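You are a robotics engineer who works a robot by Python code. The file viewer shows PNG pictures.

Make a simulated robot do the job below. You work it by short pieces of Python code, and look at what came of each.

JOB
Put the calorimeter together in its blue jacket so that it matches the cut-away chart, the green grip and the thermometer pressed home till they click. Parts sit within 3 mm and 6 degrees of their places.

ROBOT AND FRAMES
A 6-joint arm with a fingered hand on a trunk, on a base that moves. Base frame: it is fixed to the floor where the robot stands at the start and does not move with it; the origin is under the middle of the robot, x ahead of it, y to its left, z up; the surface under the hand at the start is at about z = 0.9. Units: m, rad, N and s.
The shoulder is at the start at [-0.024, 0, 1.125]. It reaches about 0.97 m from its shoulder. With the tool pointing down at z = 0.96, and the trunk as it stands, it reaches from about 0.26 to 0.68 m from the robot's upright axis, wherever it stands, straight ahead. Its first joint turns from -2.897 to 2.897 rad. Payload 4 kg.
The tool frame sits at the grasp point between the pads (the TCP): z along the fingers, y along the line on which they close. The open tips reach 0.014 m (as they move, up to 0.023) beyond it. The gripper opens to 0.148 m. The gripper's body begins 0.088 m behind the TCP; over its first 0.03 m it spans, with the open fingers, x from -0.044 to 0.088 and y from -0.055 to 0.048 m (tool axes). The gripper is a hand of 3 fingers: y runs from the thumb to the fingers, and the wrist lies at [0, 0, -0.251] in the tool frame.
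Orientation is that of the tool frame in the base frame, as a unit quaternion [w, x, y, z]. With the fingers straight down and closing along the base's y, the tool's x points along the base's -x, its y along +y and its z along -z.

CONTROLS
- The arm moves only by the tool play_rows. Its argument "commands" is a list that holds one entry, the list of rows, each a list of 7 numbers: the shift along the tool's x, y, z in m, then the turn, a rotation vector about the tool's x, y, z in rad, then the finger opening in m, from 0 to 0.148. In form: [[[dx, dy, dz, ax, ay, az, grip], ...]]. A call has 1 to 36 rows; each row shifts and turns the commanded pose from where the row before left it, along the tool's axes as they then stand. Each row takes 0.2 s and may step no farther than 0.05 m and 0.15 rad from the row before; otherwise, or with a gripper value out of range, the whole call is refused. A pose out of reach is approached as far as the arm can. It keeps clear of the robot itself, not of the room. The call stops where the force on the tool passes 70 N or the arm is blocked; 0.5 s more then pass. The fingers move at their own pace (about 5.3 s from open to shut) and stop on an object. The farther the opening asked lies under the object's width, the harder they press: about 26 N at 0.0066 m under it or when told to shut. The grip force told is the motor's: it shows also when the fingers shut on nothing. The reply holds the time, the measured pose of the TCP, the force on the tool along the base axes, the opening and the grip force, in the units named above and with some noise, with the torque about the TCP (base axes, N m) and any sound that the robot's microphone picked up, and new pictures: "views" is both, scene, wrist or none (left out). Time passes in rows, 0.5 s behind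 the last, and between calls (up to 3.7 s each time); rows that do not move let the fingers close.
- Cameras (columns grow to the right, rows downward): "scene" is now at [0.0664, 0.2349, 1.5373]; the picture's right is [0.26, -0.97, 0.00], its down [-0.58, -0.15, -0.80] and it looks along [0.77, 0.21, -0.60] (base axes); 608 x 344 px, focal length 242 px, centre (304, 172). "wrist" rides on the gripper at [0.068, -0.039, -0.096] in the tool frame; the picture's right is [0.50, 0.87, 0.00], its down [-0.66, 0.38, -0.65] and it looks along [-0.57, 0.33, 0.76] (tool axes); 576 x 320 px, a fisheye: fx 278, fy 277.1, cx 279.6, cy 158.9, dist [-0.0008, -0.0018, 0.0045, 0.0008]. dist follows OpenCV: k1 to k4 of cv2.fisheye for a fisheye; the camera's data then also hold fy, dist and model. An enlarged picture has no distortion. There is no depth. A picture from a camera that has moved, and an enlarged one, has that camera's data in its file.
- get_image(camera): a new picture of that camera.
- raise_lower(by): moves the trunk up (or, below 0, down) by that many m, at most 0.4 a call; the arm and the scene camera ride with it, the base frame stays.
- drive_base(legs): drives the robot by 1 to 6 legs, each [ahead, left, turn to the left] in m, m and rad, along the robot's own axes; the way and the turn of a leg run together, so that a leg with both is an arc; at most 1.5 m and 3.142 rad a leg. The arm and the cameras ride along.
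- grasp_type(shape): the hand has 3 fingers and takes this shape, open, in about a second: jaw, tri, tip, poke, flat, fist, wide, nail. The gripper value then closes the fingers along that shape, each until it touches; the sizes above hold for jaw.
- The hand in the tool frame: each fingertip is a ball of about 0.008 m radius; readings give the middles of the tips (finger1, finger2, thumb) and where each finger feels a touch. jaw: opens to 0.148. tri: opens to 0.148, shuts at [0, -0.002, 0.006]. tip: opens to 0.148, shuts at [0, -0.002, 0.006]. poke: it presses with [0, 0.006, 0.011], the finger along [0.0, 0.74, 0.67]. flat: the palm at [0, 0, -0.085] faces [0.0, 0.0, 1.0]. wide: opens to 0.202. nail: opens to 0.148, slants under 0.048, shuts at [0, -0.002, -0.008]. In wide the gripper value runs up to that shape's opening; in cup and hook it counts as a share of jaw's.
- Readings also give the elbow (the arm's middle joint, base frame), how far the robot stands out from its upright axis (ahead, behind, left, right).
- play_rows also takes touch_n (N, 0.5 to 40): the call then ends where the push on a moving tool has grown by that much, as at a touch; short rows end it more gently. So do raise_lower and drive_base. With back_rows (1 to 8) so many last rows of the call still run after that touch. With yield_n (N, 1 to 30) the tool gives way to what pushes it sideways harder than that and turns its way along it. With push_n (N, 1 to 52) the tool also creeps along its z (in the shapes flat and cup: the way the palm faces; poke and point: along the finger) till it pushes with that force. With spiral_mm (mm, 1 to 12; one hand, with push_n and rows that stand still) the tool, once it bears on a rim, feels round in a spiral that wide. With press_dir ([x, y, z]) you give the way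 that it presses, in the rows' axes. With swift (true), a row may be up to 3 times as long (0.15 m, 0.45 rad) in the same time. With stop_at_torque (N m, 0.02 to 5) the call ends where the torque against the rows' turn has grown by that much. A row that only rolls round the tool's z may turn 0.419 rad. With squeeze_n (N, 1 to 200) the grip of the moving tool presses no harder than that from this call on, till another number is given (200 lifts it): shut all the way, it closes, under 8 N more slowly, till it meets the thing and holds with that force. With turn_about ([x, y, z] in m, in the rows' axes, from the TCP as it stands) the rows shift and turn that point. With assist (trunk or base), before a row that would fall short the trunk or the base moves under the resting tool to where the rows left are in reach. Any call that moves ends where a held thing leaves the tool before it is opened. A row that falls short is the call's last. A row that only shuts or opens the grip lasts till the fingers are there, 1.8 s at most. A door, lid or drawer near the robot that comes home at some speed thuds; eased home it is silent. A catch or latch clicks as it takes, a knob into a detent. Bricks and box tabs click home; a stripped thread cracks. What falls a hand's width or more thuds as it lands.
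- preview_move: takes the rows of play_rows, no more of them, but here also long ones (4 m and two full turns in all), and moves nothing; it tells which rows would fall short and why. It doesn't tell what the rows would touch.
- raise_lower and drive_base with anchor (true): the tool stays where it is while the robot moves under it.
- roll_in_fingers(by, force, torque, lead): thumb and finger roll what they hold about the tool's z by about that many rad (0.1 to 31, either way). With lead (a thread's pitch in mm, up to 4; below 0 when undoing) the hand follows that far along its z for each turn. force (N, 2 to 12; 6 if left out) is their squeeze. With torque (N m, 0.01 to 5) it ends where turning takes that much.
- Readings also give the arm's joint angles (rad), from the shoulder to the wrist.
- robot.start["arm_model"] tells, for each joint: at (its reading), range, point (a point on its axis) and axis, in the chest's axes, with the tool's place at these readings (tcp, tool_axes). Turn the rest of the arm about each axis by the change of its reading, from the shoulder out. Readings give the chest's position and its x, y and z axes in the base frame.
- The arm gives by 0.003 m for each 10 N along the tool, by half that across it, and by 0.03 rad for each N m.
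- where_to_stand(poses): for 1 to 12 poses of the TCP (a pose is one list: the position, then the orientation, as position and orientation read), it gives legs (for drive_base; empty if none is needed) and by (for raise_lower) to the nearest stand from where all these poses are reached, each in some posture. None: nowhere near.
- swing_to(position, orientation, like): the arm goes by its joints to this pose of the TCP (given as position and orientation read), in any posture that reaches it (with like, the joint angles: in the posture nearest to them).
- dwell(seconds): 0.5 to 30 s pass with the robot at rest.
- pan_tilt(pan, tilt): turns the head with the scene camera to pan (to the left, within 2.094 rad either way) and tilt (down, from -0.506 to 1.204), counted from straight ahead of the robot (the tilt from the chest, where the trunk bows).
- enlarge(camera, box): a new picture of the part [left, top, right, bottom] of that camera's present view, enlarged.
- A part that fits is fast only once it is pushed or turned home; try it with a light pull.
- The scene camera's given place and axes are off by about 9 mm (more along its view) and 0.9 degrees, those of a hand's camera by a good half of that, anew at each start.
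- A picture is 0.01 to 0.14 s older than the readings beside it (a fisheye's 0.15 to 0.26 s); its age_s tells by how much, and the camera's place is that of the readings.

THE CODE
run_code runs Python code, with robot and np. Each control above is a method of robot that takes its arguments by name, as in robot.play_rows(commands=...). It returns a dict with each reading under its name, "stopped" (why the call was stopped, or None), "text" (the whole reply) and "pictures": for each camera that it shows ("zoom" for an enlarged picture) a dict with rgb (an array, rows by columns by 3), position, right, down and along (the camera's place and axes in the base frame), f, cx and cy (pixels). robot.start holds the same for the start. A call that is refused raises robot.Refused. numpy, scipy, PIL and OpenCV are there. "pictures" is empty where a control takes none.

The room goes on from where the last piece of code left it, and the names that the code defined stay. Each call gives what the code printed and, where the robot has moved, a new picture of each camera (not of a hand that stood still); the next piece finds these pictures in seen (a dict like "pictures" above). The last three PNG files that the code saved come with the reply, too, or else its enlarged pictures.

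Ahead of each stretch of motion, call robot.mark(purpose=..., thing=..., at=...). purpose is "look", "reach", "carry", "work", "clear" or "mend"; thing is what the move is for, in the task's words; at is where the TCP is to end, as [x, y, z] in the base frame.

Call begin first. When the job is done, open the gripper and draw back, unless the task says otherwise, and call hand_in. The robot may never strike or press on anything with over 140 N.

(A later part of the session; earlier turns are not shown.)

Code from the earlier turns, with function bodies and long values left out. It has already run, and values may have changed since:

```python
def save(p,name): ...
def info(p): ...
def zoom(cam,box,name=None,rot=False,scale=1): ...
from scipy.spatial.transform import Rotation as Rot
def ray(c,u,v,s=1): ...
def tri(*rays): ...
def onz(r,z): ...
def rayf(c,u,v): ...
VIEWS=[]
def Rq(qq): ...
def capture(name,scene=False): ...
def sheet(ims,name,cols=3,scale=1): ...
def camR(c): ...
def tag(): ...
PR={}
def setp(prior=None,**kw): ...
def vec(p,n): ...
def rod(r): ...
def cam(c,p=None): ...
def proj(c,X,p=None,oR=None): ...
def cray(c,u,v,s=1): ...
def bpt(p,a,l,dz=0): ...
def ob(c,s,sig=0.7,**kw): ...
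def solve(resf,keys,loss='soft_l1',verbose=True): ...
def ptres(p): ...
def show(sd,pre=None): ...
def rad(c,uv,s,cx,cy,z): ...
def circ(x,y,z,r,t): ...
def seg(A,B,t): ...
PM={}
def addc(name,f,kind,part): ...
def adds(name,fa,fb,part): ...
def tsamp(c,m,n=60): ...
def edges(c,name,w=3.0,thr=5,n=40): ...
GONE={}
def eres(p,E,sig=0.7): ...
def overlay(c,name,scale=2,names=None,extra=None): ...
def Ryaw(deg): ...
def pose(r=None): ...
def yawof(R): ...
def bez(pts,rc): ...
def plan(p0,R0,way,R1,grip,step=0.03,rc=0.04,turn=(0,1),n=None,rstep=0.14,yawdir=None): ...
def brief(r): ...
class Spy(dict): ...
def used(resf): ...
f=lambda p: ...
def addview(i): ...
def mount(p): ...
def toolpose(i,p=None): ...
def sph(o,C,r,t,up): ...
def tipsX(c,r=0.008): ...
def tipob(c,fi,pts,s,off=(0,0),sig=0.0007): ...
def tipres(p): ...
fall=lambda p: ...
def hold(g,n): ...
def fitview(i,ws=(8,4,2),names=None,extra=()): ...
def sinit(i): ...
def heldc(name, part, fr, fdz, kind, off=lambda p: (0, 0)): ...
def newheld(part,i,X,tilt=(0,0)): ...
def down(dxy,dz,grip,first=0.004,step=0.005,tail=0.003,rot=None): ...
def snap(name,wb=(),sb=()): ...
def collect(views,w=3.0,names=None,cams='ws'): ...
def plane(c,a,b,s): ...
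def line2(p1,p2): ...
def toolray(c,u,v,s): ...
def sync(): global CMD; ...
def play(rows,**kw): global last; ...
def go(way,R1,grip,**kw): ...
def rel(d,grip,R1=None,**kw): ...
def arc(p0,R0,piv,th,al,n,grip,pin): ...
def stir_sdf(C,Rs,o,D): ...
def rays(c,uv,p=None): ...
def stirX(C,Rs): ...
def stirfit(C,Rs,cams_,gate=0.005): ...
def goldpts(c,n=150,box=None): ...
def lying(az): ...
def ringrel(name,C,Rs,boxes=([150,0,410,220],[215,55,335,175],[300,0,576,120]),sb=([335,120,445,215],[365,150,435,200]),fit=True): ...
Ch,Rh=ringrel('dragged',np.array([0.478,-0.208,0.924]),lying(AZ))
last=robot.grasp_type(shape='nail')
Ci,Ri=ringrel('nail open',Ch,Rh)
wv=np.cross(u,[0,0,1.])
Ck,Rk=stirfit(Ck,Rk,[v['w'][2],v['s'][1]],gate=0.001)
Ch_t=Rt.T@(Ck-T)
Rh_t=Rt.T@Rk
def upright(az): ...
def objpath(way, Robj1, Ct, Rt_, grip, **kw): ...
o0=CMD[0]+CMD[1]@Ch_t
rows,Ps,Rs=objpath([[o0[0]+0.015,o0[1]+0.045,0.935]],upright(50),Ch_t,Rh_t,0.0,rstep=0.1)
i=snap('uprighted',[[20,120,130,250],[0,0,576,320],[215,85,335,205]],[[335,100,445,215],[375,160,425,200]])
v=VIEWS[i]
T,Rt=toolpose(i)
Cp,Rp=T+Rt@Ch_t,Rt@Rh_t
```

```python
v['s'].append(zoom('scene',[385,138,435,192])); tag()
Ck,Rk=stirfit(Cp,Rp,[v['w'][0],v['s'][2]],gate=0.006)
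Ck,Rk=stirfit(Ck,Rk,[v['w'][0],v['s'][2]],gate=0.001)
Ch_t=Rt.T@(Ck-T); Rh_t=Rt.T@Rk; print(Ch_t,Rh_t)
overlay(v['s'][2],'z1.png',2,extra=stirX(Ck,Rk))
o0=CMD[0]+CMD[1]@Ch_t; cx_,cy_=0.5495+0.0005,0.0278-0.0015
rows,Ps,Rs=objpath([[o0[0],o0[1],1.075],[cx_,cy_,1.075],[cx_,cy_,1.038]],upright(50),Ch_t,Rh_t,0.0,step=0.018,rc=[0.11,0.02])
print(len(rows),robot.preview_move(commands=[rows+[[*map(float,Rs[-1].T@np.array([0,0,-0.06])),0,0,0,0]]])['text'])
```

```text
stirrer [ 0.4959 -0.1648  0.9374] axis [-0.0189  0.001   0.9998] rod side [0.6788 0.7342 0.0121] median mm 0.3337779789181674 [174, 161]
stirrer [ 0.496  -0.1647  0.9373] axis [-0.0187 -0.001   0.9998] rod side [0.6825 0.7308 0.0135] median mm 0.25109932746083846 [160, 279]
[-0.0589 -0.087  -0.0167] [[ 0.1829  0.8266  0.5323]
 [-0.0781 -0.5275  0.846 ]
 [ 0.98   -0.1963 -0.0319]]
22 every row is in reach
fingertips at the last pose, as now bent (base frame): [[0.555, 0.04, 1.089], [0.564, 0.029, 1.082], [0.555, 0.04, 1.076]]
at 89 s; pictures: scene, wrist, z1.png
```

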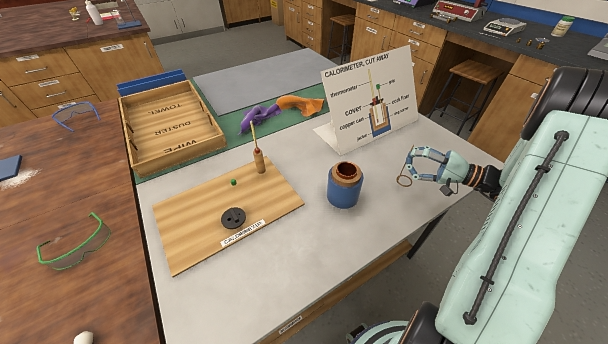

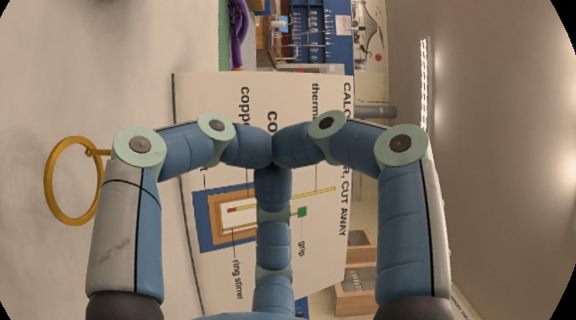

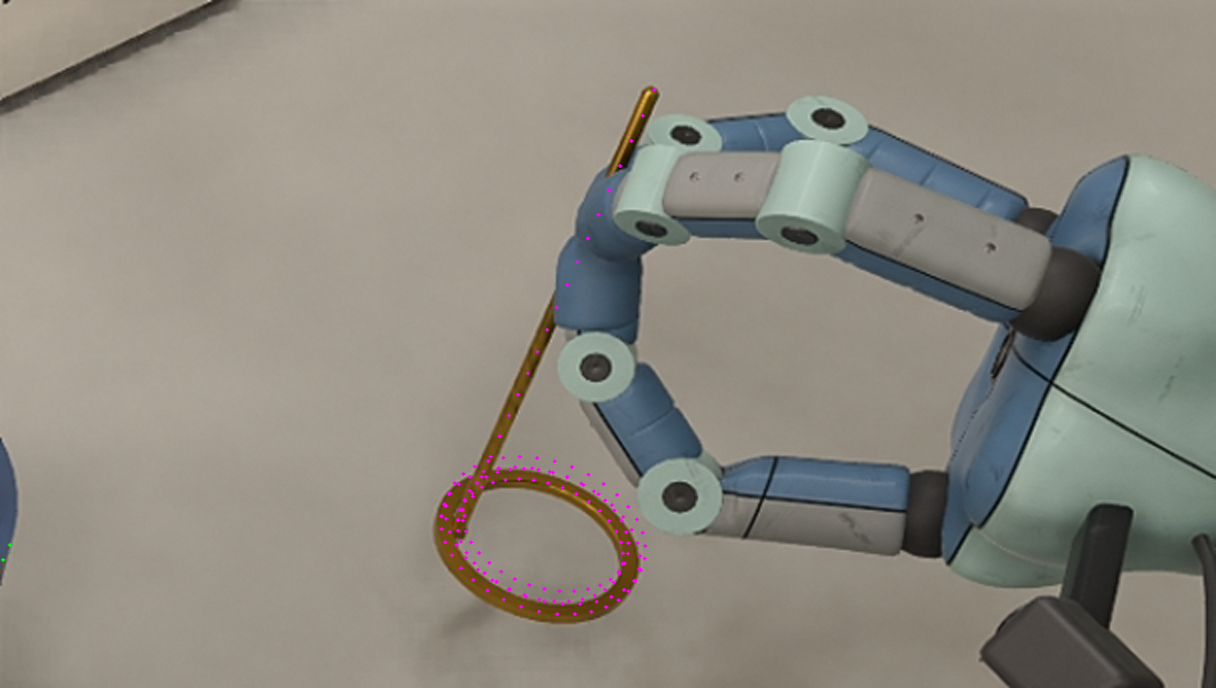

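```python
robot.mark(purpose='mend',thing='ring stirrer',at=list(map(float,Ps[-1]-[0,0,0.058])))
play(rows+hold(0.0,3))
WB=[[15,110,125,250],[0,60,140,300],[60,0,200,100]]; SB=[[305,100,405,215],[325,145,372,190],[335,105,395,160],[150,140,330,280]]
i=snap('over can 3',WB,SB); v=VIEWS[i]
fitview(i,ws=(10,5,2))
T,Rt=toolpose(i); Cp,Rp=T+Rt@Ch_t,Rt@Rh_t
overlay(v['w'][0],'z2.png',1.5,extra=stirX(Cp,Rp)); overlay(v['s'][1],'z3.png',2,extra=stirX(Cp,Rp));overlay(v['s'][0],'z1.png',2.4);
```

```text
t 94.4 pos [0.564  0.0417 1.1424] yaw -52.2 zaxis [ 0.7783  0.6272 -0.0295] stopped None
wrist_force: [0.0, -0.6, 0.3]
mean force: [0.22, -0.24, 0.01]
torque: [-0.01, -0.01, 0.02]
gripper_width: 0.0002
finger_force: 5.4
fingertips: [[0.0067, 0.0032, -0.0083], [-0.0089, 0.0041, -0.0081], [0.0007, -0.0079, -0.0082]]
touch: [[0.0021, 0.0021, -0.0025], [-0.0037, 0.0005, -0.0027], [-0.0022, -0.0038, -0.003]]
joint angles: [0.974, 0.36, 0.0, 2.278, 1.667, 1.614, -2.147]
joints allow a turn about the tool's z of: [5.061, -0.873]
trunk travel left (down, up): [-0.275, 0.042]
chest position: [0.0849, 0.1505, 1.1292]
read-cmd [ 0.0005  0.0001 -0.    ] [-0.002   0.0026  0.0024]
rms 0.2959552890640197 361
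view 28 true TCP [0.5626 0.0423 1.1418] minus read [-0.0014  0.0006 -0.0006] z axis [ 0.7776  0.6279 -0.0331] yaw -52.26 ['CD', 'L1L2', 'L2L4', 'L4L3', 'gt', 'jb', 'jo2', 'l2o', 'vb', 'vh', 'vo']
at 94 s; pictures: scene, wrist, z2.png, z3.png, z1.png
```

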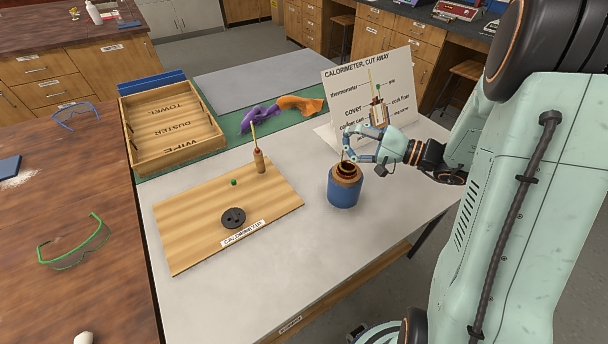

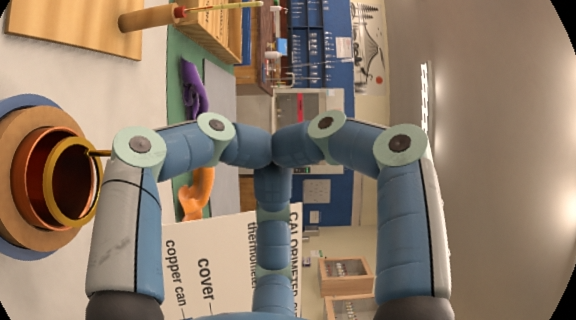

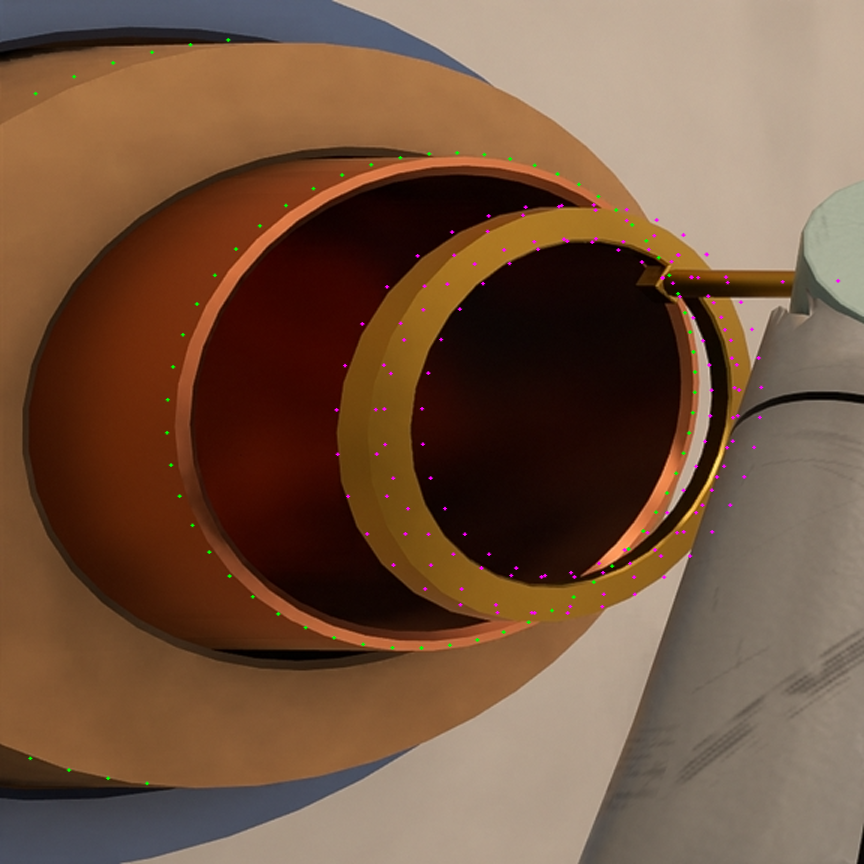

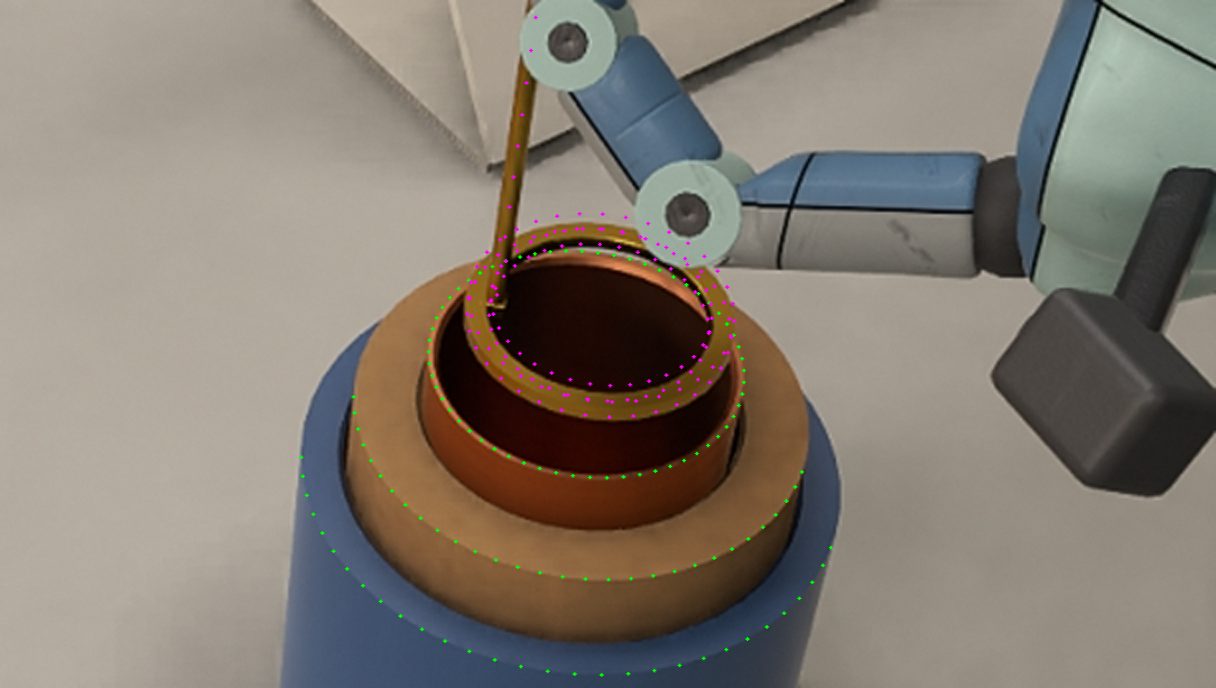

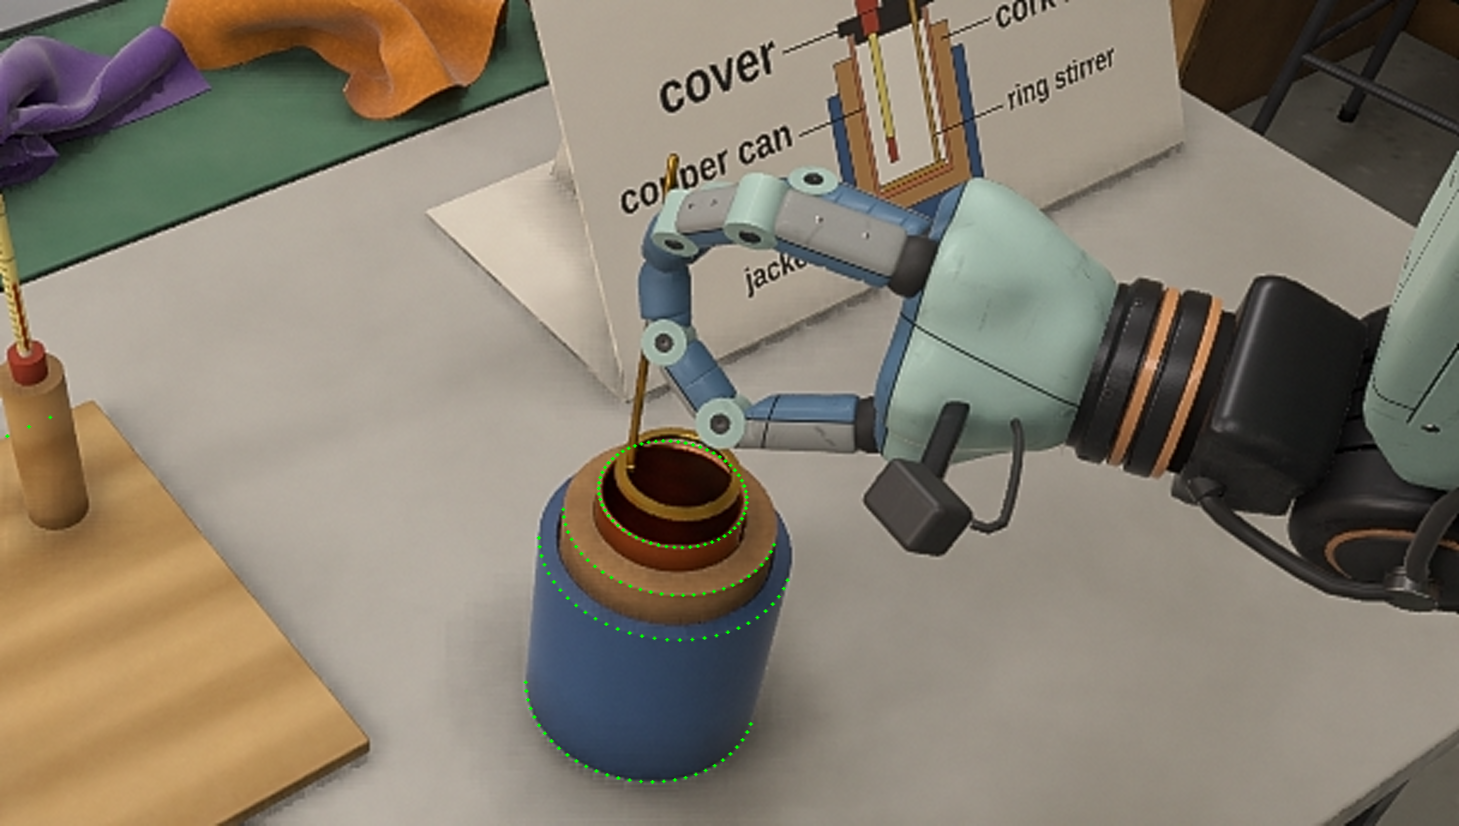

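```python
TT=np.linspace(0,2*np.pi,721)
def curveres(p,L):
    out=[]
    for c,n,pts,s in L:
        m=PM[n]; U=proj(c,m['f'](p,TT if m['kind']!='seg' else TT/2/np.pi),p); pts=np.array(pts,float)/s
        j=np.argmin(np.linalg.norm(U[None,:-1]-pts[:,None],axis=2),1); d=U[j+1]-U[j]; d/=np.linalg.norm(d,axis=1)[:,None]
        e=pts-U[j]; out.append(e[:,0]*d[:,1]-e[:,1]*d[:,0])
    return np.concatenate(out)
def manual(L,keys):
    return solve(lambda p:curveres(p,L),keys)
def vkeys(i,k='w'): return [f'v{i}{k}{q_}{j}' for q_ in 'tr' for j in range(3)]
c=v['w'][0]
L=[(c,'c2o',[(175,430),(215,285),(300,200),(450,156),(570,186),(698,370),(230,570),(420,650),(520,624)],1.5),(c,'l2o',[(0,125),(150,62),(300,43),(450,68),(570,135),(100,776),(240,788),(400,751),(520,687)],1.5)]
manual(L,vkeys(i)); GONE['l2f']=999
fitview(i,ws=(4,2))
T,Rt=toolpose(i); Cp=T+Rt@Ch_t
def heldring(i,C):
    n=f'h{i}'; ks=newheld(n,i,C)
    heldc(n+'o',n,lambda p:p['ringro'],lambda p:0,'far'); heldc(n+'i',n,lambda p:p['ringri'],lambda p:0,'near'); heldc(n+'b',n,lambda p:p['ringro'],lambda p:-p['ringh'],'near'); return ks
setp(0.0005,ringro=0.024,ringri=0.020,ringh=0.0035)
ks=heldring(i,Cp+[0,0,0.002])
L=[(c,f'h{i}o',[(368,430),(590,208),(700,255),(745,345),(560,621),(660,576)],1.5),(c,f'h{i}i',[(412,430),(460,300),(570,240),(450,540),(550,586)],1.5),
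   (v['s'][1],f'h{i}o',[(590,223),(466,305),(733,330)],2),(v['s'][1],f'h{i}i',[(605,392),(712,325),(520,367)],2)]
manual(L,ks)
sd=fitview(i,ws=(2.5,1.5),extra=ks+['ringro','ringri','ringh']); show(sd,(f'h{i}','ring')); print(PR['c2x'],PR['c2y'])
overlay(v['w'][0],'z2.png',1.5); overlay(v['s'][1],'z3.png',2)
print('PIP cap',tri(cray(v['s'][1],688,214,2),(cam(c)[0],cam(c)[1]@camR(seen['wrist']).T@rayf(seen['wrist'],140,145)[1])))
```

```text
rms 1.2114057879048208 24
rms 0.45724183557657666 691
view 28 true TCP [0.5623 0.0426 1.1416] minus read [-0.0017  0.0009 -0.0008] z axis [ 0.779   0.6261 -0.033 ] yaw -52.39 ['CD', 'L1L2', 'L2L4', 'L4L3', 'c2o', 'gt', 'jb', 'jo2', 'l2f', 'l2o', 'vb', 'vh', 'vo']
rms 1.50654686999026 19
rms 0.3762707339085616 1102
view 28 true TCP [0.5622 0.0426 1.1416] minus read [-0.0018  0.0009 -0.0008] z axis [ 0.779   0.6262 -0.0329] yaw -52.38 ['CD', 'L1L2', 'L2L4', 'L3L1', 'L4L3', 'c2o', 'gt', 'h28b', 'h28i', 'h28o', 'jb', 'jo2', 'l2f', 'l2o', 'vb', 'vh', 'vo']
ringri 0.0206±0.0001; ringh 0.0030±0.0001; ringro 0.0244±0.0001; h28x 0.5501±0.0001; h28y 0.0262±0.0000; h28z 1.0369±0.0001; h28a 0.0186±0.0022; h28b 0.0236±0.0023
0.5495175986428097 0.027789464259446714
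PIP cap (array([0.51  , 0.0437, 1.1046]), [0.0001, 0.0001])
at 94 s; pictures: z2.png, z3.png
```

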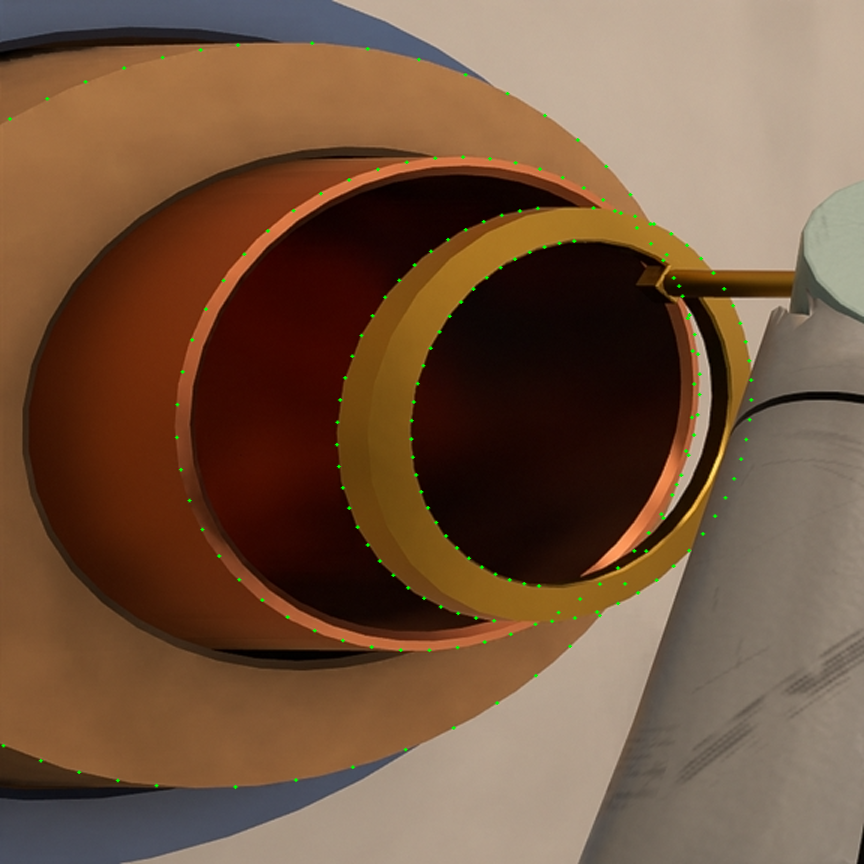

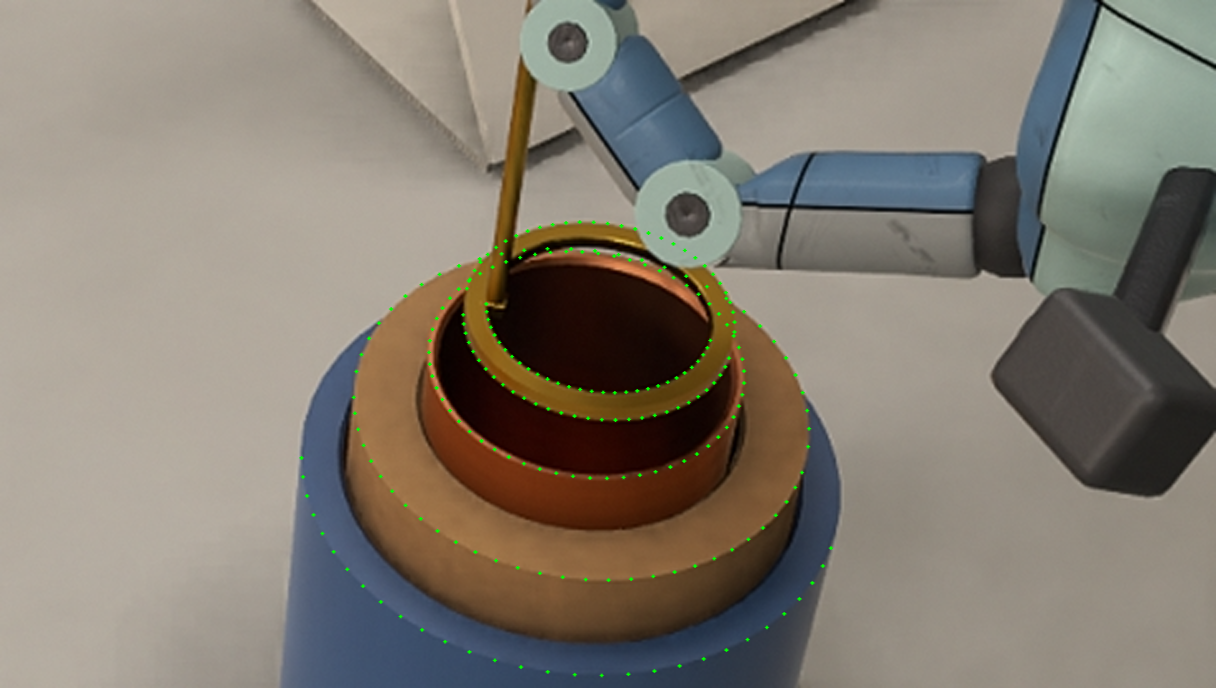

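```python
def ringnow(name):
    global i,v
    ip=i; T0,R0_=toolpose(ip); C0=np.array([PR[f'h{ip}{k}'] for k in 'xyz'])
    i=snap(name,WB,SB); v=VIEWS[i]
    for a_,b_ in zip(vkeys(i),vkeys(ip)): PR[a_]=PR[b_]
    fitview(i,ws=(10,5,2)); T,Rt=toolpose(i)
    ks=heldring(i,T+Rt@R0_.T@(C0-T0)); print('predicted',[round(PR[k],4) for k in ks[:3]])
    for k in 'ab': PR[f'h{i}{k}']=PR[f'h{ip}{k}']
    return ks
play(rel([[-0.0006,0.0016,-0.004],[-0.0006,0.0016,-0.007]],0.0,n=4,rc=0.001)+hold(0.0,2))
ks=ringnow('at mouth')
sd=fitview(i,ws=(2.5,1.5),extra=ks); show(sd,(f'h{i}',))
overlay(v['w'][0],'z2.png',1.5); overlay(v['s'][1],'z3.png',2);
```

```text
t 95.7 pos [0.5623 0.045  1.1359] yaw -52.2 zaxis [ 0.7783  0.6272 -0.0295] stopped None
wrist_force: [-0.4, 0.2, 0.0]
mean force: [0.33, -0.31, -0.5]
torque: [0.02, -0.03, -0.01]
gripper_width: 0.0002
finger_force: 4.7
fingertips: [[0.0067, 0.0032, -0.0083], [-0.0089, 0.0041, -0.0081], [0.0007, -0.0079, -0.0082]]
touch: [[0.0022, 0.0024, -0.0037], [-0.0035, 0.0012, -0.0029], [-0.003, -0.0041, -0.0031]]
joint angles: [0.969, 0.375, 0.0, 2.286, 1.67, 1.614, -2.169]
joints allow a turn about the tool's z of: [5.061, -0.698]
trunk travel left (down, up): [-0.275, 0.042]
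chest position: [0.0849, 0.1505, 1.1292]
read-cmd [-0.0006  0.0018  0.0005] [-0.002   0.0026  0.0024]
rms 0.5480764617534648 562
view 29 true TCP [0.5599 0.0449 1.1346] minus read [-0.0024 -0.0001 -0.0013] z axis [ 0.7792  0.626  -0.0314] yaw -52.33 ['CD', 'L1L2', 'L2L4', 'L4L3', 'c2o', 'gt', 'jb', 'jo2', 'l2f', 'l2o', 'vb', 'vh', 'vo']
predicted [0.5483, 0.0282, 1.0299]
rms 0.473193304775155 906
view 29 true TCP [0.5604 0.045  1.1342] minus read [-0.0019 -0.     -0.0017] z axis [ 0.7788  0.6265 -0.0312] yaw -52.29 ['CD', 'L1L2', 'L2L4', 'L3L1', 'L4L3', 'c2o', 'gt', 'h29b', 'h29i', 'h29o', 'jb', 'jo2', 'l2f', 'l2o', 'vb', 'vh', 'vo']
h29x 0.5488±0.0001; h29y 0.0282±0.0001; h29z 1.0296±0.0001; h29a 0.0181±0.0024; h29b 0.0190±0.0022
at 96 s; pictures: scene, wrist, z2.png, z3.png
```

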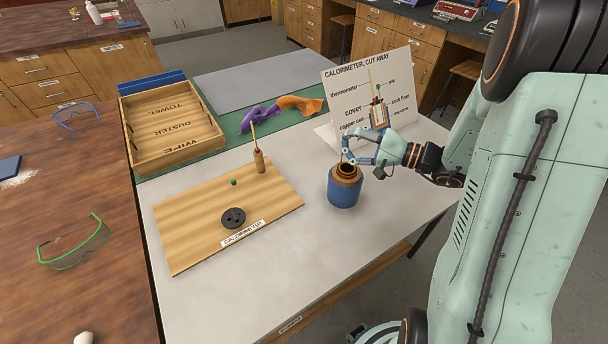

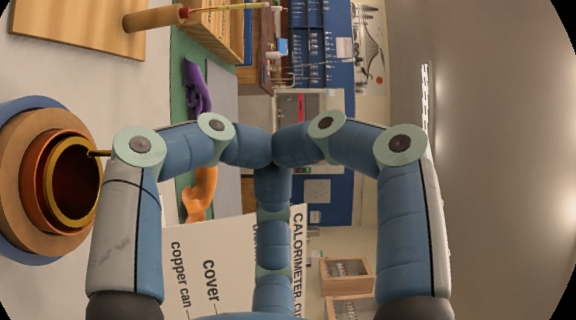

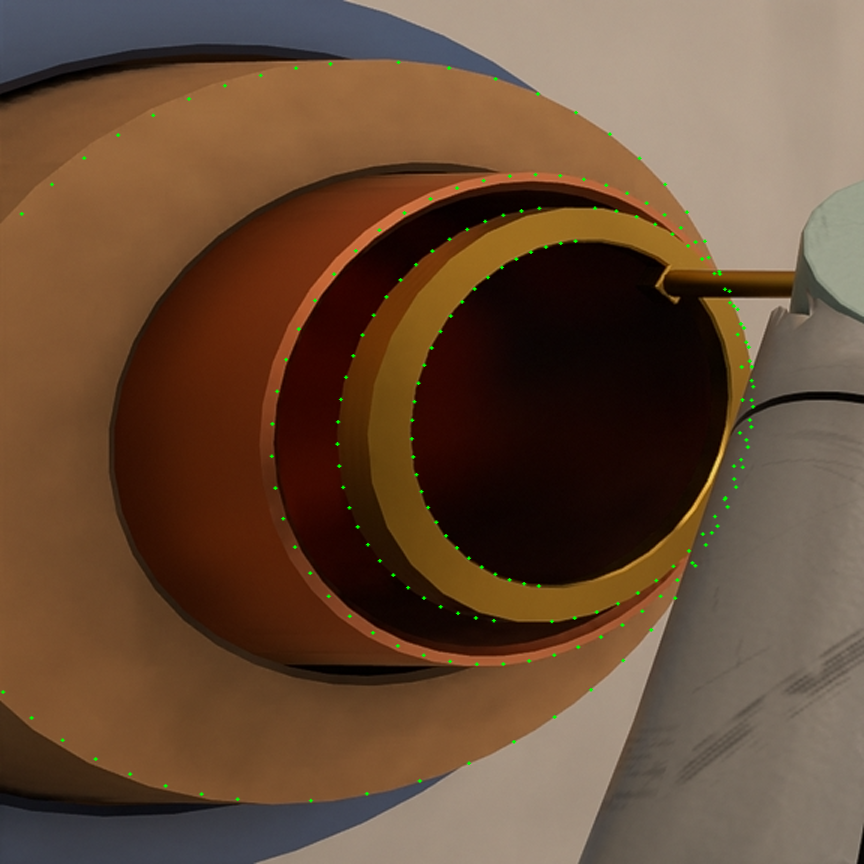

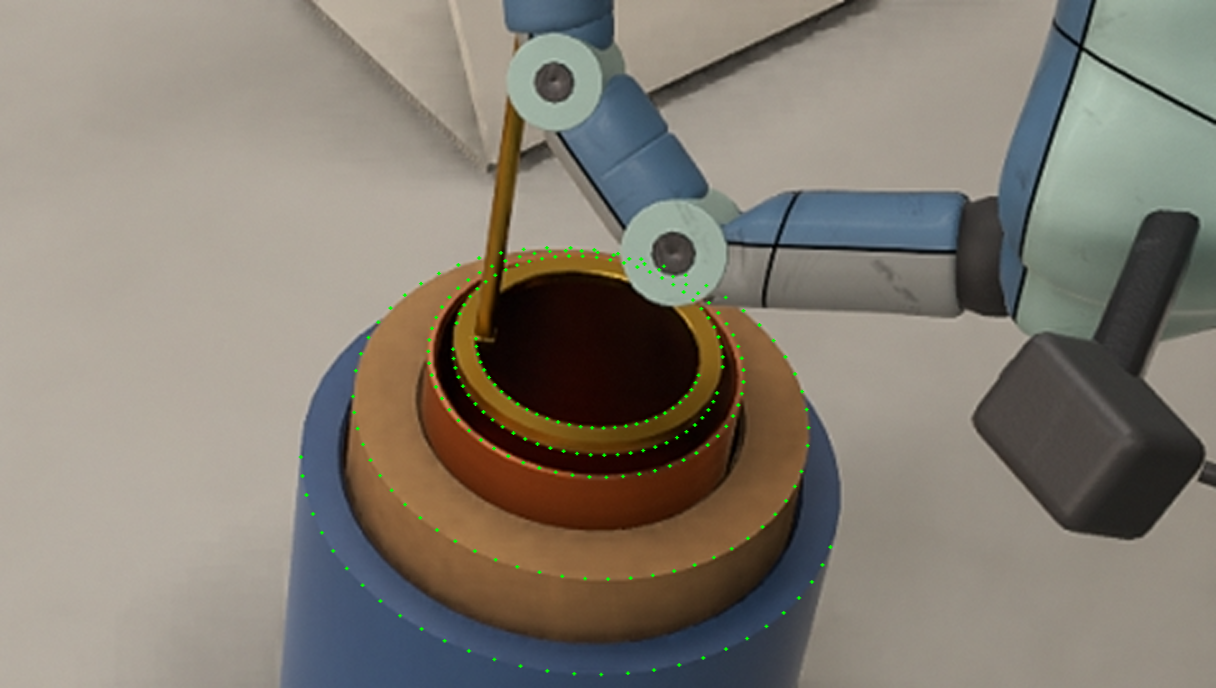

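```python
play(rel([0.0002,-0.0001,-0.010],0.0,n=5)+hold(0.0,1))
ks=ringnow('in mouth')
overlay(v['w'][0],'z2.png',1.5); overlay(v['s'][1],'z3.png',2);
```

```text
t 97.0 pos [0.5632 0.0435 1.1249] yaw -52.2 zaxis [ 0.7783  0.6272 -0.0295] stopped None
wrist_force: [0.2, 0.3, -0.9]
torque: [0.01, 0.05, -0.03]
gripper_width: 0.0002
finger_force: 5.0
fingertips: [[0.0067, 0.0032, -0.0083], [-0.0089, 0.0041, -0.0081], [0.0007, -0.0079, -0.0082]]
touch: [[0.0022, 0.0017, -0.0034], [-0.0034, 0.0015, -0.0029], [-0.003, -0.004, -0.0031]]
joint angles: [0.965, 0.403, 0.0, 2.286, 1.672, 1.616, -2.199]
joints allow a turn about the tool's z of: [5.061, -0.698]
trunk travel left (down, up): [-0.275, 0.042]
chest position: [0.0849, 0.1505, 1.1292]
read-cmd [ 0.0001  0.0004 -0.0005] [-0.002   0.0026  0.0024]
rms 0.6488106538079143 487
view 30 true TCP [0.5606 0.0455 1.1255] minus read [-0.0026  0.002   0.0006] z axis [ 0.7799  0.6251 -0.0326] yaw -52.43 ['CD', 'L1L2', 'L2L4', 'L4L3', 'c2o', 'gt', 'jb', 'jo2', 'l2f', 'l2o', 'vb', 'vh', 'vo']
predicted [0.5489, 0.0286, 1.0209]
at 97 s; pictures: scene, wrist, z2.png, z3.png
```

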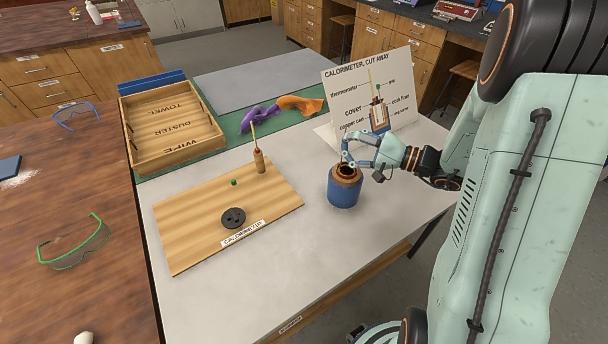

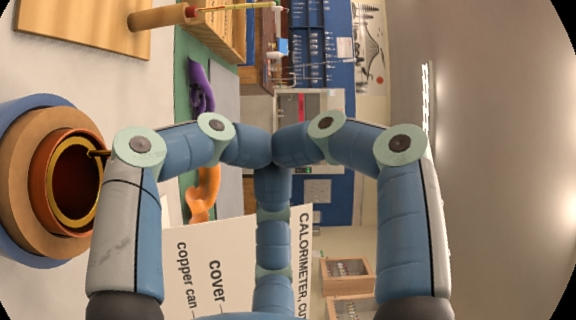

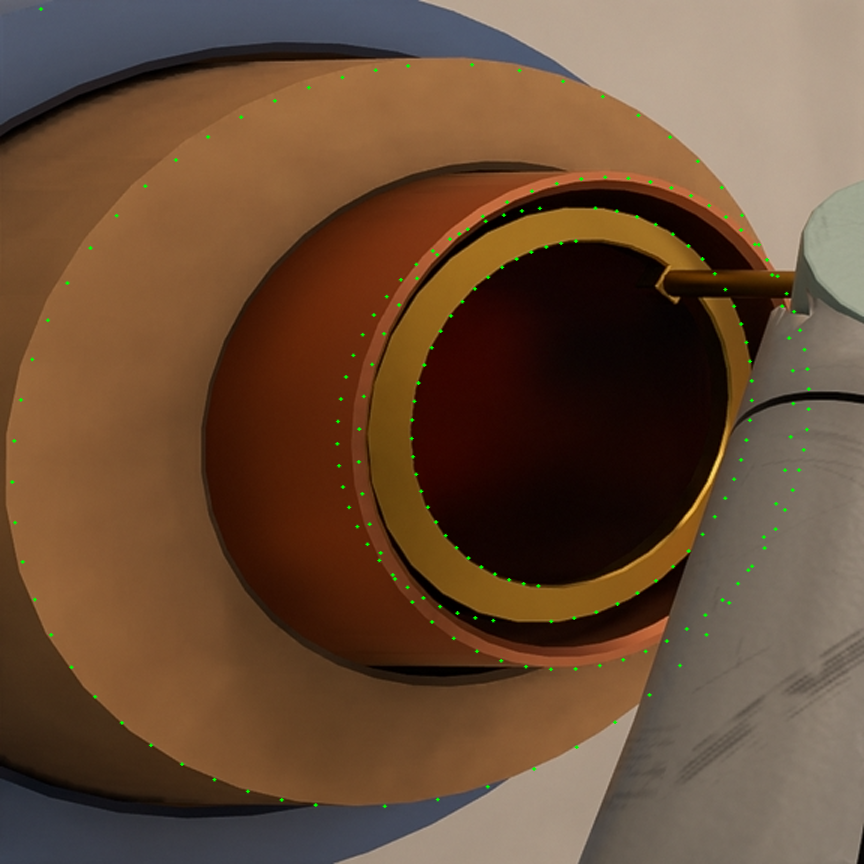

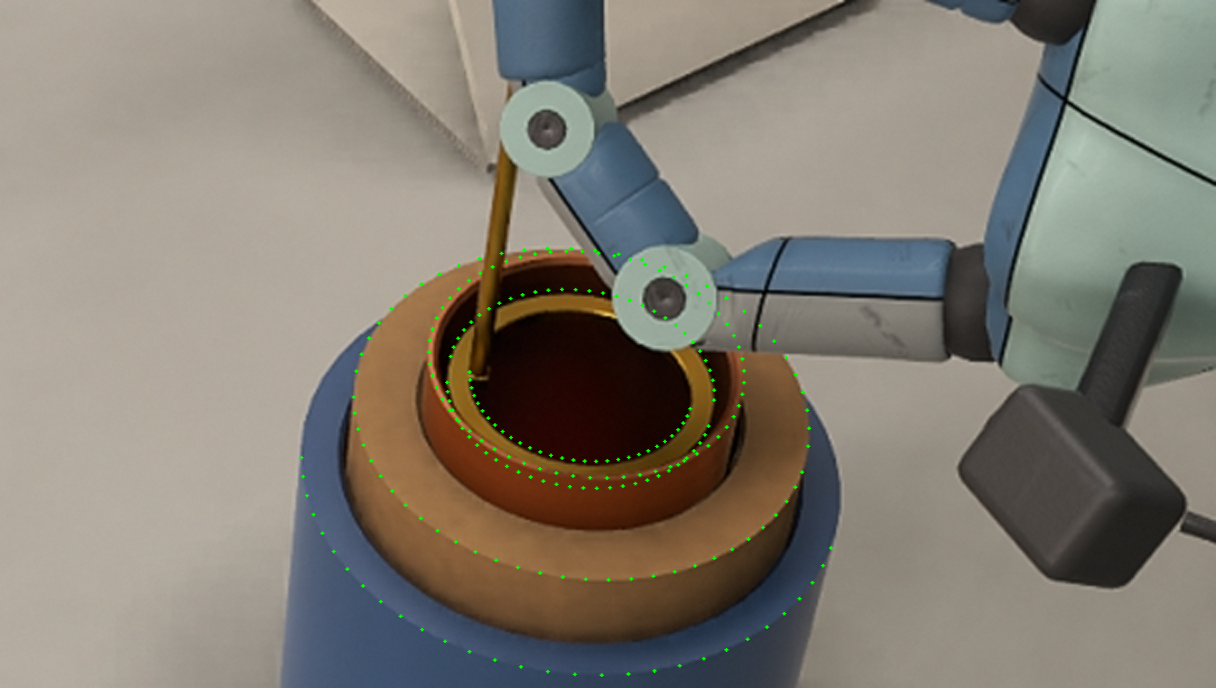

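```python
play(rel([0,0,-0.036],0.0,step=0.005),touch_n=3)
za=zoom('scene',[325,140,385,195],'z1.png',scale=2)
if not last['stopped']:
    play(hold(0.013,3))
    zb_=zoom('scene',[325,140,385,195],'z2.png',scale=2); zc_=zoom('wrist',[100,90,330,250],'z3.png',scale=1.5)
```

```text
t 99.5 pos [0.5628 0.0417 1.0893] yaw -52.2 zaxis [ 0.7783  0.6272 -0.0295] stopped None
wrist_force: [0.0, 0.1, -0.3]
torque: [0.0, -0.05, -0.02]
gripper_width: 0.0002
finger_force: 4.9
fingertips: [[0.0067, 0.0032, -0.0083], [-0.0089, 0.0041, -0.0081], [0.0007, -0.0079, -0.0082]]
touch: [[0.0014, 0.0014, -0.0028], [-0.0039, 0.0006, -0.0026], [-0.0027, -0.0042, -0.003]]
joint angles: [0.956, 0.503, 0.0, 2.281, 1.676, 1.621, -2.292]
joints allow a turn about the tool's z of: [5.236, -0.698]
trunk travel left (down, up): [-0.275, 0.042]
chest position: [0.0849, 0.1505, 1.1292]
read-cmd [-0.0003 -0.0014 -0.0001] [-0.002   0.0026  0.0024]
t 100.7 pos [0.5628 0.0418 1.0896] yaw -52.2 zaxis [ 0.7783  0.6272 -0.0295] stopped None
wrist_force: [-0.4, -1.0, -0.4]
mean force: [0.06, -0.12, -0.04]
torque: [0.02, -0.02, -0.02]
gripper_width: 0.0133
finger_force: 0.1
fingertips: [[0.0132, 0.0067, -0.0081], [-0.0135, 0.0069, -0.0083], [0.0001, -0.0145, -0.0078]]
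joint angles: [0.956, 0.501, 0.0, 2.281, 1.676, 1.621, -2.292]
joints allow a turn about the tool's z of: [5.236, -0.698]
trunk travel left (down, up): [-0.275, 0.042]
chest position: [0.0849, 0.1505, 1.1292]
read-cmd [-0.0003 -0.0013  0.0002] [-0.002   0.0026  0.0024]
at 101 s; pictures: scene, wrist, z1.png, z2.png, z3.png
```

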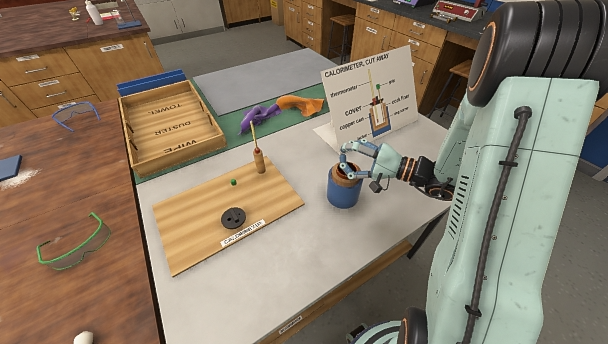

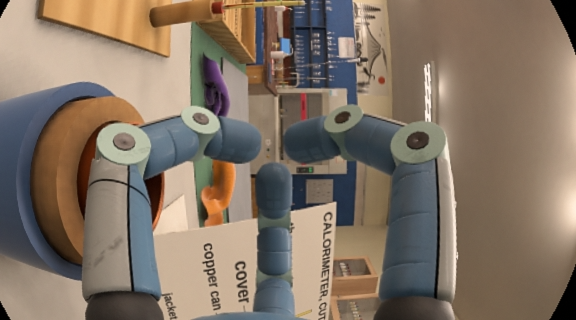

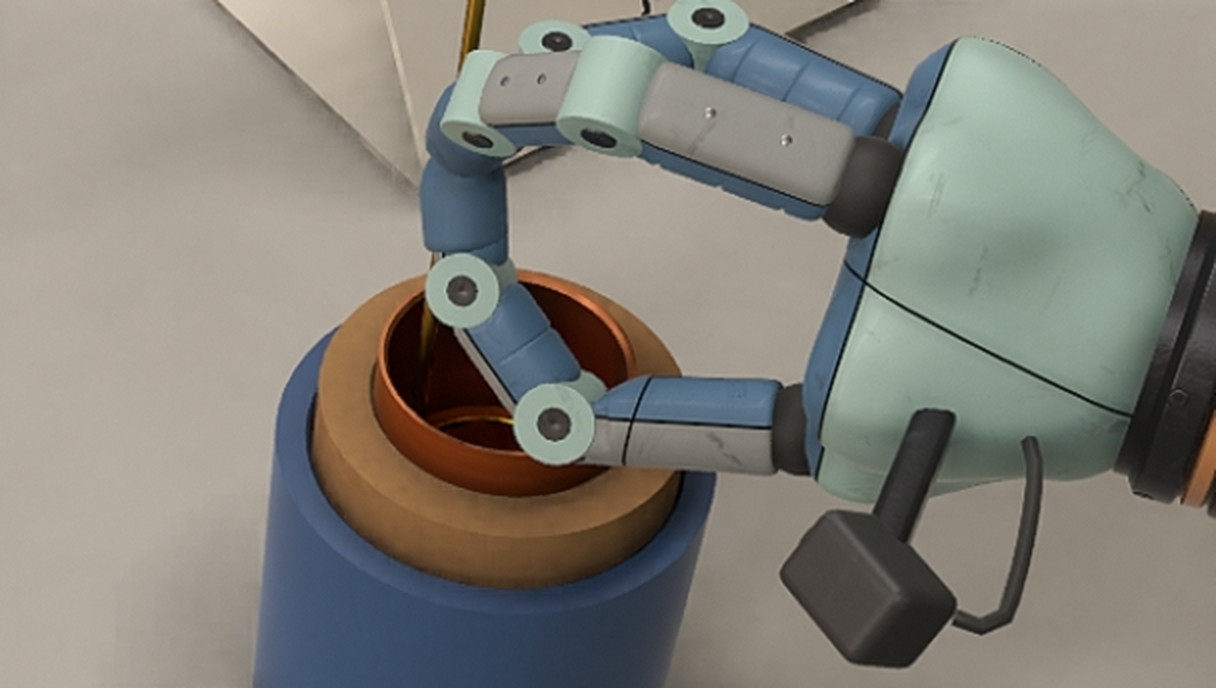

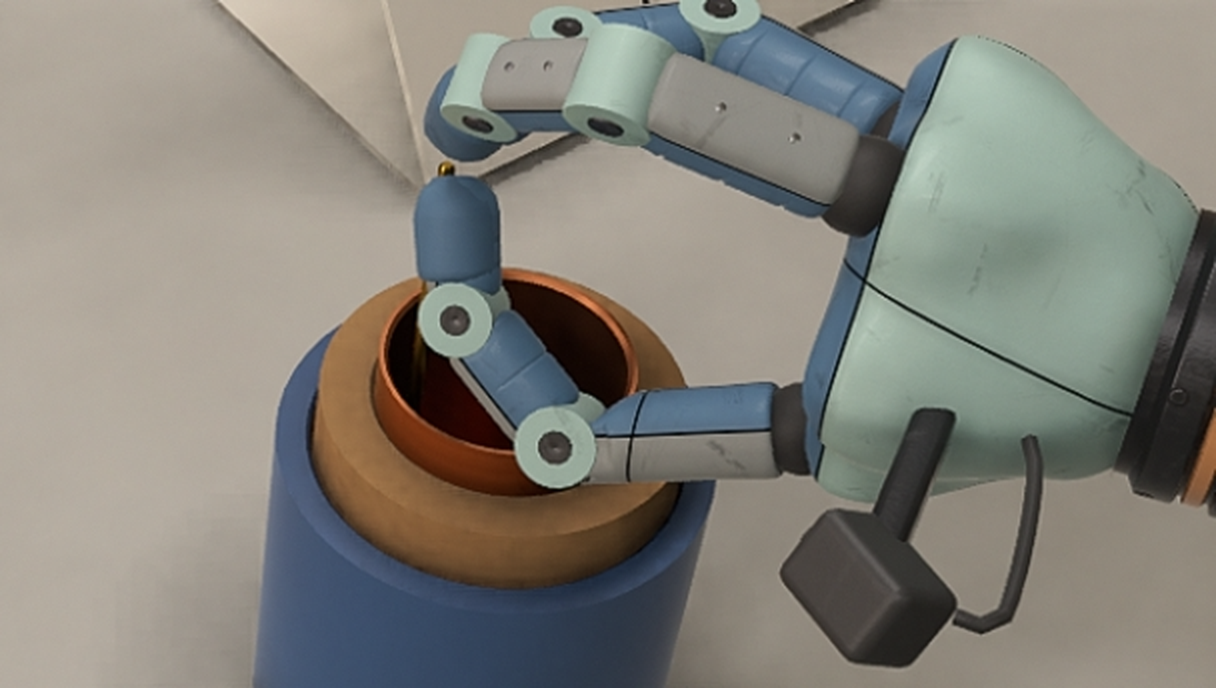

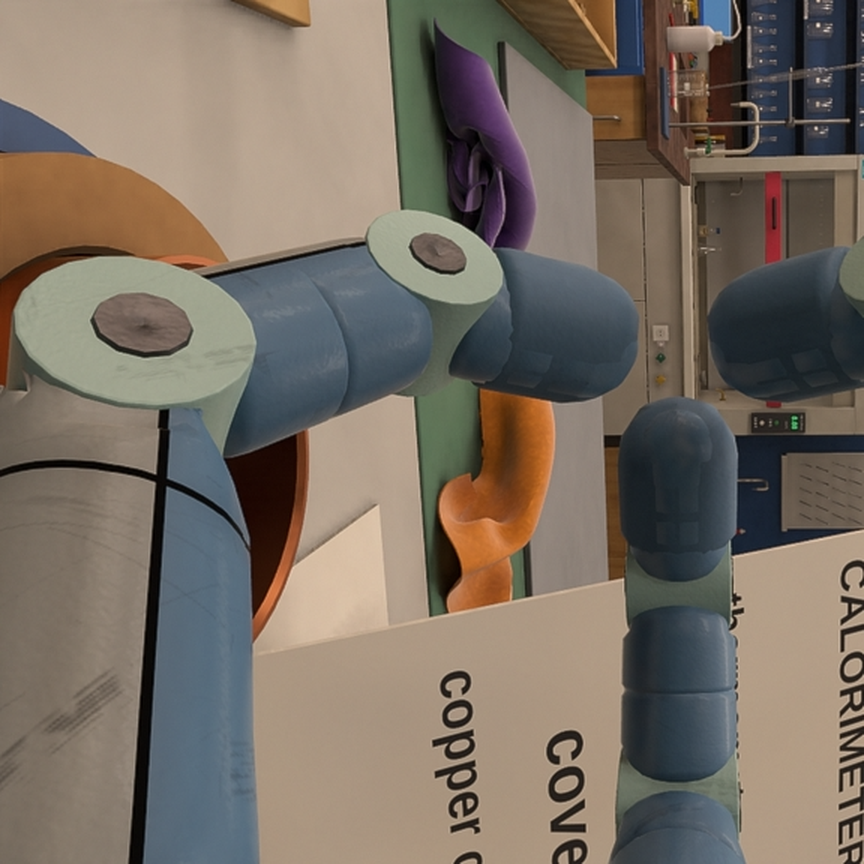

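```python
zb_['k']='s'; zb_['vi']=i
rt=onz(cray(zb_,447,164,2),1.0794); print(rt,np.hypot(rt[0]-PR['c2x'],rt[1]-PR['c2y']))
tg=np.array([rt[0]+0.0007,rt[1]-0.0008,1.060])
robot.mark(purpose='mend',thing='ring stirrer',at=list(map(float,tg)))
back=-CMD[1][:,2]
rows=go([CMD[0]+0.012*back+[0,0,0.008],CMD[0]+0.012*back+[0,0,0.05],[tg[0],tg[1],1.125],tg],Ryaw(30),0.016,rc=[0.008,0.02,0.01],step=0.02,turn=(0.15,0.85),rstep=0.148)
print(len(rows),robot.preview_move(commands=[rows])['text'])
Rr=CMD[1].copy(); pp=CMD[0].copy()
for r_ in rows:
    pp=pp+Rr@r_[:3]; Rr=Rr@rod(r_[3:6]); print(pp,Rr[:,2],'cam',pp+Rr@np.array([0.085,-0.049,-0.105]),'wrist',pp-0.251*Rr[:,2])
```

```text
[0.563  0.0423 1.0794] 0.019823013764106025
27 every row is in reach
fingertips at the last pose, as now bent (base frame): [[0.549, 0.041, 1.068], [0.572, 0.054, 1.068], [0.572, 0.029, 1.068]]
[0.5625 0.0426 1.0899] [ 0.7803  0.6246 -0.0319] cam [0.4194 0.0537 1.0971] wrist [ 0.3666 -0.1141  1.0979]
[0.5608 0.0413 1.0915] [ 0.7803  0.6246 -0.0319] cam [0.4177 0.0523 1.0986] wrist [ 0.3649 -0.1155  1.0995]
[0.5579 0.039  1.0941] [ 0.7803  0.6246 -0.0319] cam [0.4148 0.05   1.1012] wrist [ 0.3621 -0.1178  1.1021]
[0.5552 0.0368 1.0981] [ 0.7803  0.6246 -0.0319] cam [0.4121 0.0479 1.1052] wrist [ 0.3594 -0.12    1.1061]
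[0.5539 0.0357 1.1031] [ 0.7708  0.6357 -0.0416] cam [0.4106 0.0447 1.1098] wrist [ 0.3604 -0.1238  1.1135]
[0.5537 0.0356 1.1084] [ 0.7395  0.6691 -0.0741] cam [0.4101 0.038  1.1141] wrist [ 0.3681 -0.1324  1.127 ]
[0.5537 0.0356 1.1138] [ 0.6837  0.7176 -0.1332] cam [0.4103 0.0267 1.1184] wrist [ 0.3821 -0.1445  1.1472]
[0.5537 0.0356 1.1191] [ 0.6152  0.7606 -0.2074] cam [0.4117 0.0137 1.124 ] wrist [ 0.3993 -0.1553  1.1712]
[0.5538 0.0356 1.1244] [ 0.5441  0.7887 -0.2862] cam [0.4145 0.001  1.1309] wrist [ 0.4172 -0.1623  1.1963]
[0.5542 0.0359 1.1298] [ 0.472   0.8011 -0.368 ] cam [ 0.4187 -0.0109  1.1393] wrist [ 0.4357 -0.1652  1.2221]
[0.5561 0.037  1.1343] [ 0.4003  0.7977 -0.4511] cam [ 0.4255 -0.0212  1.1483] wrist [ 0.4556 -0.1632  1.2476]
[0.5595 0.039  1.1311] [ 0.3305  0.7784 -0.5336] cam [ 0.4347 -0.0295  1.1507] wrist [ 0.4765 -0.1563  1.2651]
[0.5617 0.0404 1.1265] [ 0.2642  0.7438 -0.6139] cam [ 0.4436 -0.0372  1.1527] wrist [ 0.4954 -0.1463  1.2806]
[0.5631 0.0412 1.1214] [ 0.2026  0.6946 -0.6903] cam [ 0.4524 -0.0439  1.1554] wrist [ 0.5122 -0.1331  1.2947]
[0.5636 0.0415 1.1161] [ 0.1472  0.6317 -0.7612] cam [ 0.4609 -0.0495  1.1586] wrist [ 0.5267 -0.117   1.3071]
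[0.5637 0.0415 1.1108] [ 0.099   0.5565 -0.825 ] cam [ 0.4693 -0.0537  1.1625] wrist [ 0.5388 -0.0981  1.3178]
[0.5637 0.0415 1.1054] [ 0.059   0.4705 -0.8804] cam [ 0.4779 -0.0561  1.1667] wrist [ 0.5489 -0.0766  1.3264]
[0.5637 0.0415 1.1001] [ 0.0282  0.3757 -0.9263] cam [ 0.4865 -0.0566  1.1713] wrist [ 0.5566 -0.0527  1.3326]
[0.5637 0.0415 1.0947] [ 0.0072  0.2739 -0.9617] cam [ 0.495  -0.0551  1.1758] wrist [ 0.5619 -0.0272  1.3361]
[0.5637 0.0415 1.0894] [-0.0037  0.1674 -0.9859] cam [ 0.5031 -0.0519  1.1802] wrist [ 0.5646 -0.0005  1.3368]
[0.5637 0.0415 1.084 ] [-0.0046  0.0735 -0.9973] cam [ 0.5097 -0.0476  1.183 ] wrist [0.5648 0.0231 1.3344]
[0.5637 0.0415 1.0787] [-0.0015  0.0174 -0.9998] cam [ 0.5134 -0.0445  1.1823] wrist [0.5641 0.0372 1.3297]
[0.5637 0.0415 1.0734] [-0. -0. -1.] cam [ 0.5146 -0.0434  1.1784] wrist [0.5637 0.0415 1.3244]
[0.5637 0.0415 1.068 ] [-0. -0. -1.] cam [ 0.5146 -0.0434  1.173 ] wrist [0.5637 0.0415 1.319 ]
[0.5637 0.0415 1.0636] [-0. -0. -1.] cam [ 0.5146 -0.0434  1.1686] wrist [0.5637 0.0415 1.3146]
[0.5637 0.0415 1.0609] [-0. -0. -1.] cam [ 0.5146 -0.0434  1.1659] wrist [0.5637 0.0415 1.3119]
[0.5637 0.0415 1.06  ] [-0. -0. -1.] cam [ 0.5146 -0.0434  1.165 ] wrist [0.5637 0.0415 1.311 ]
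at 101 s; pictures: scene, wrist
```

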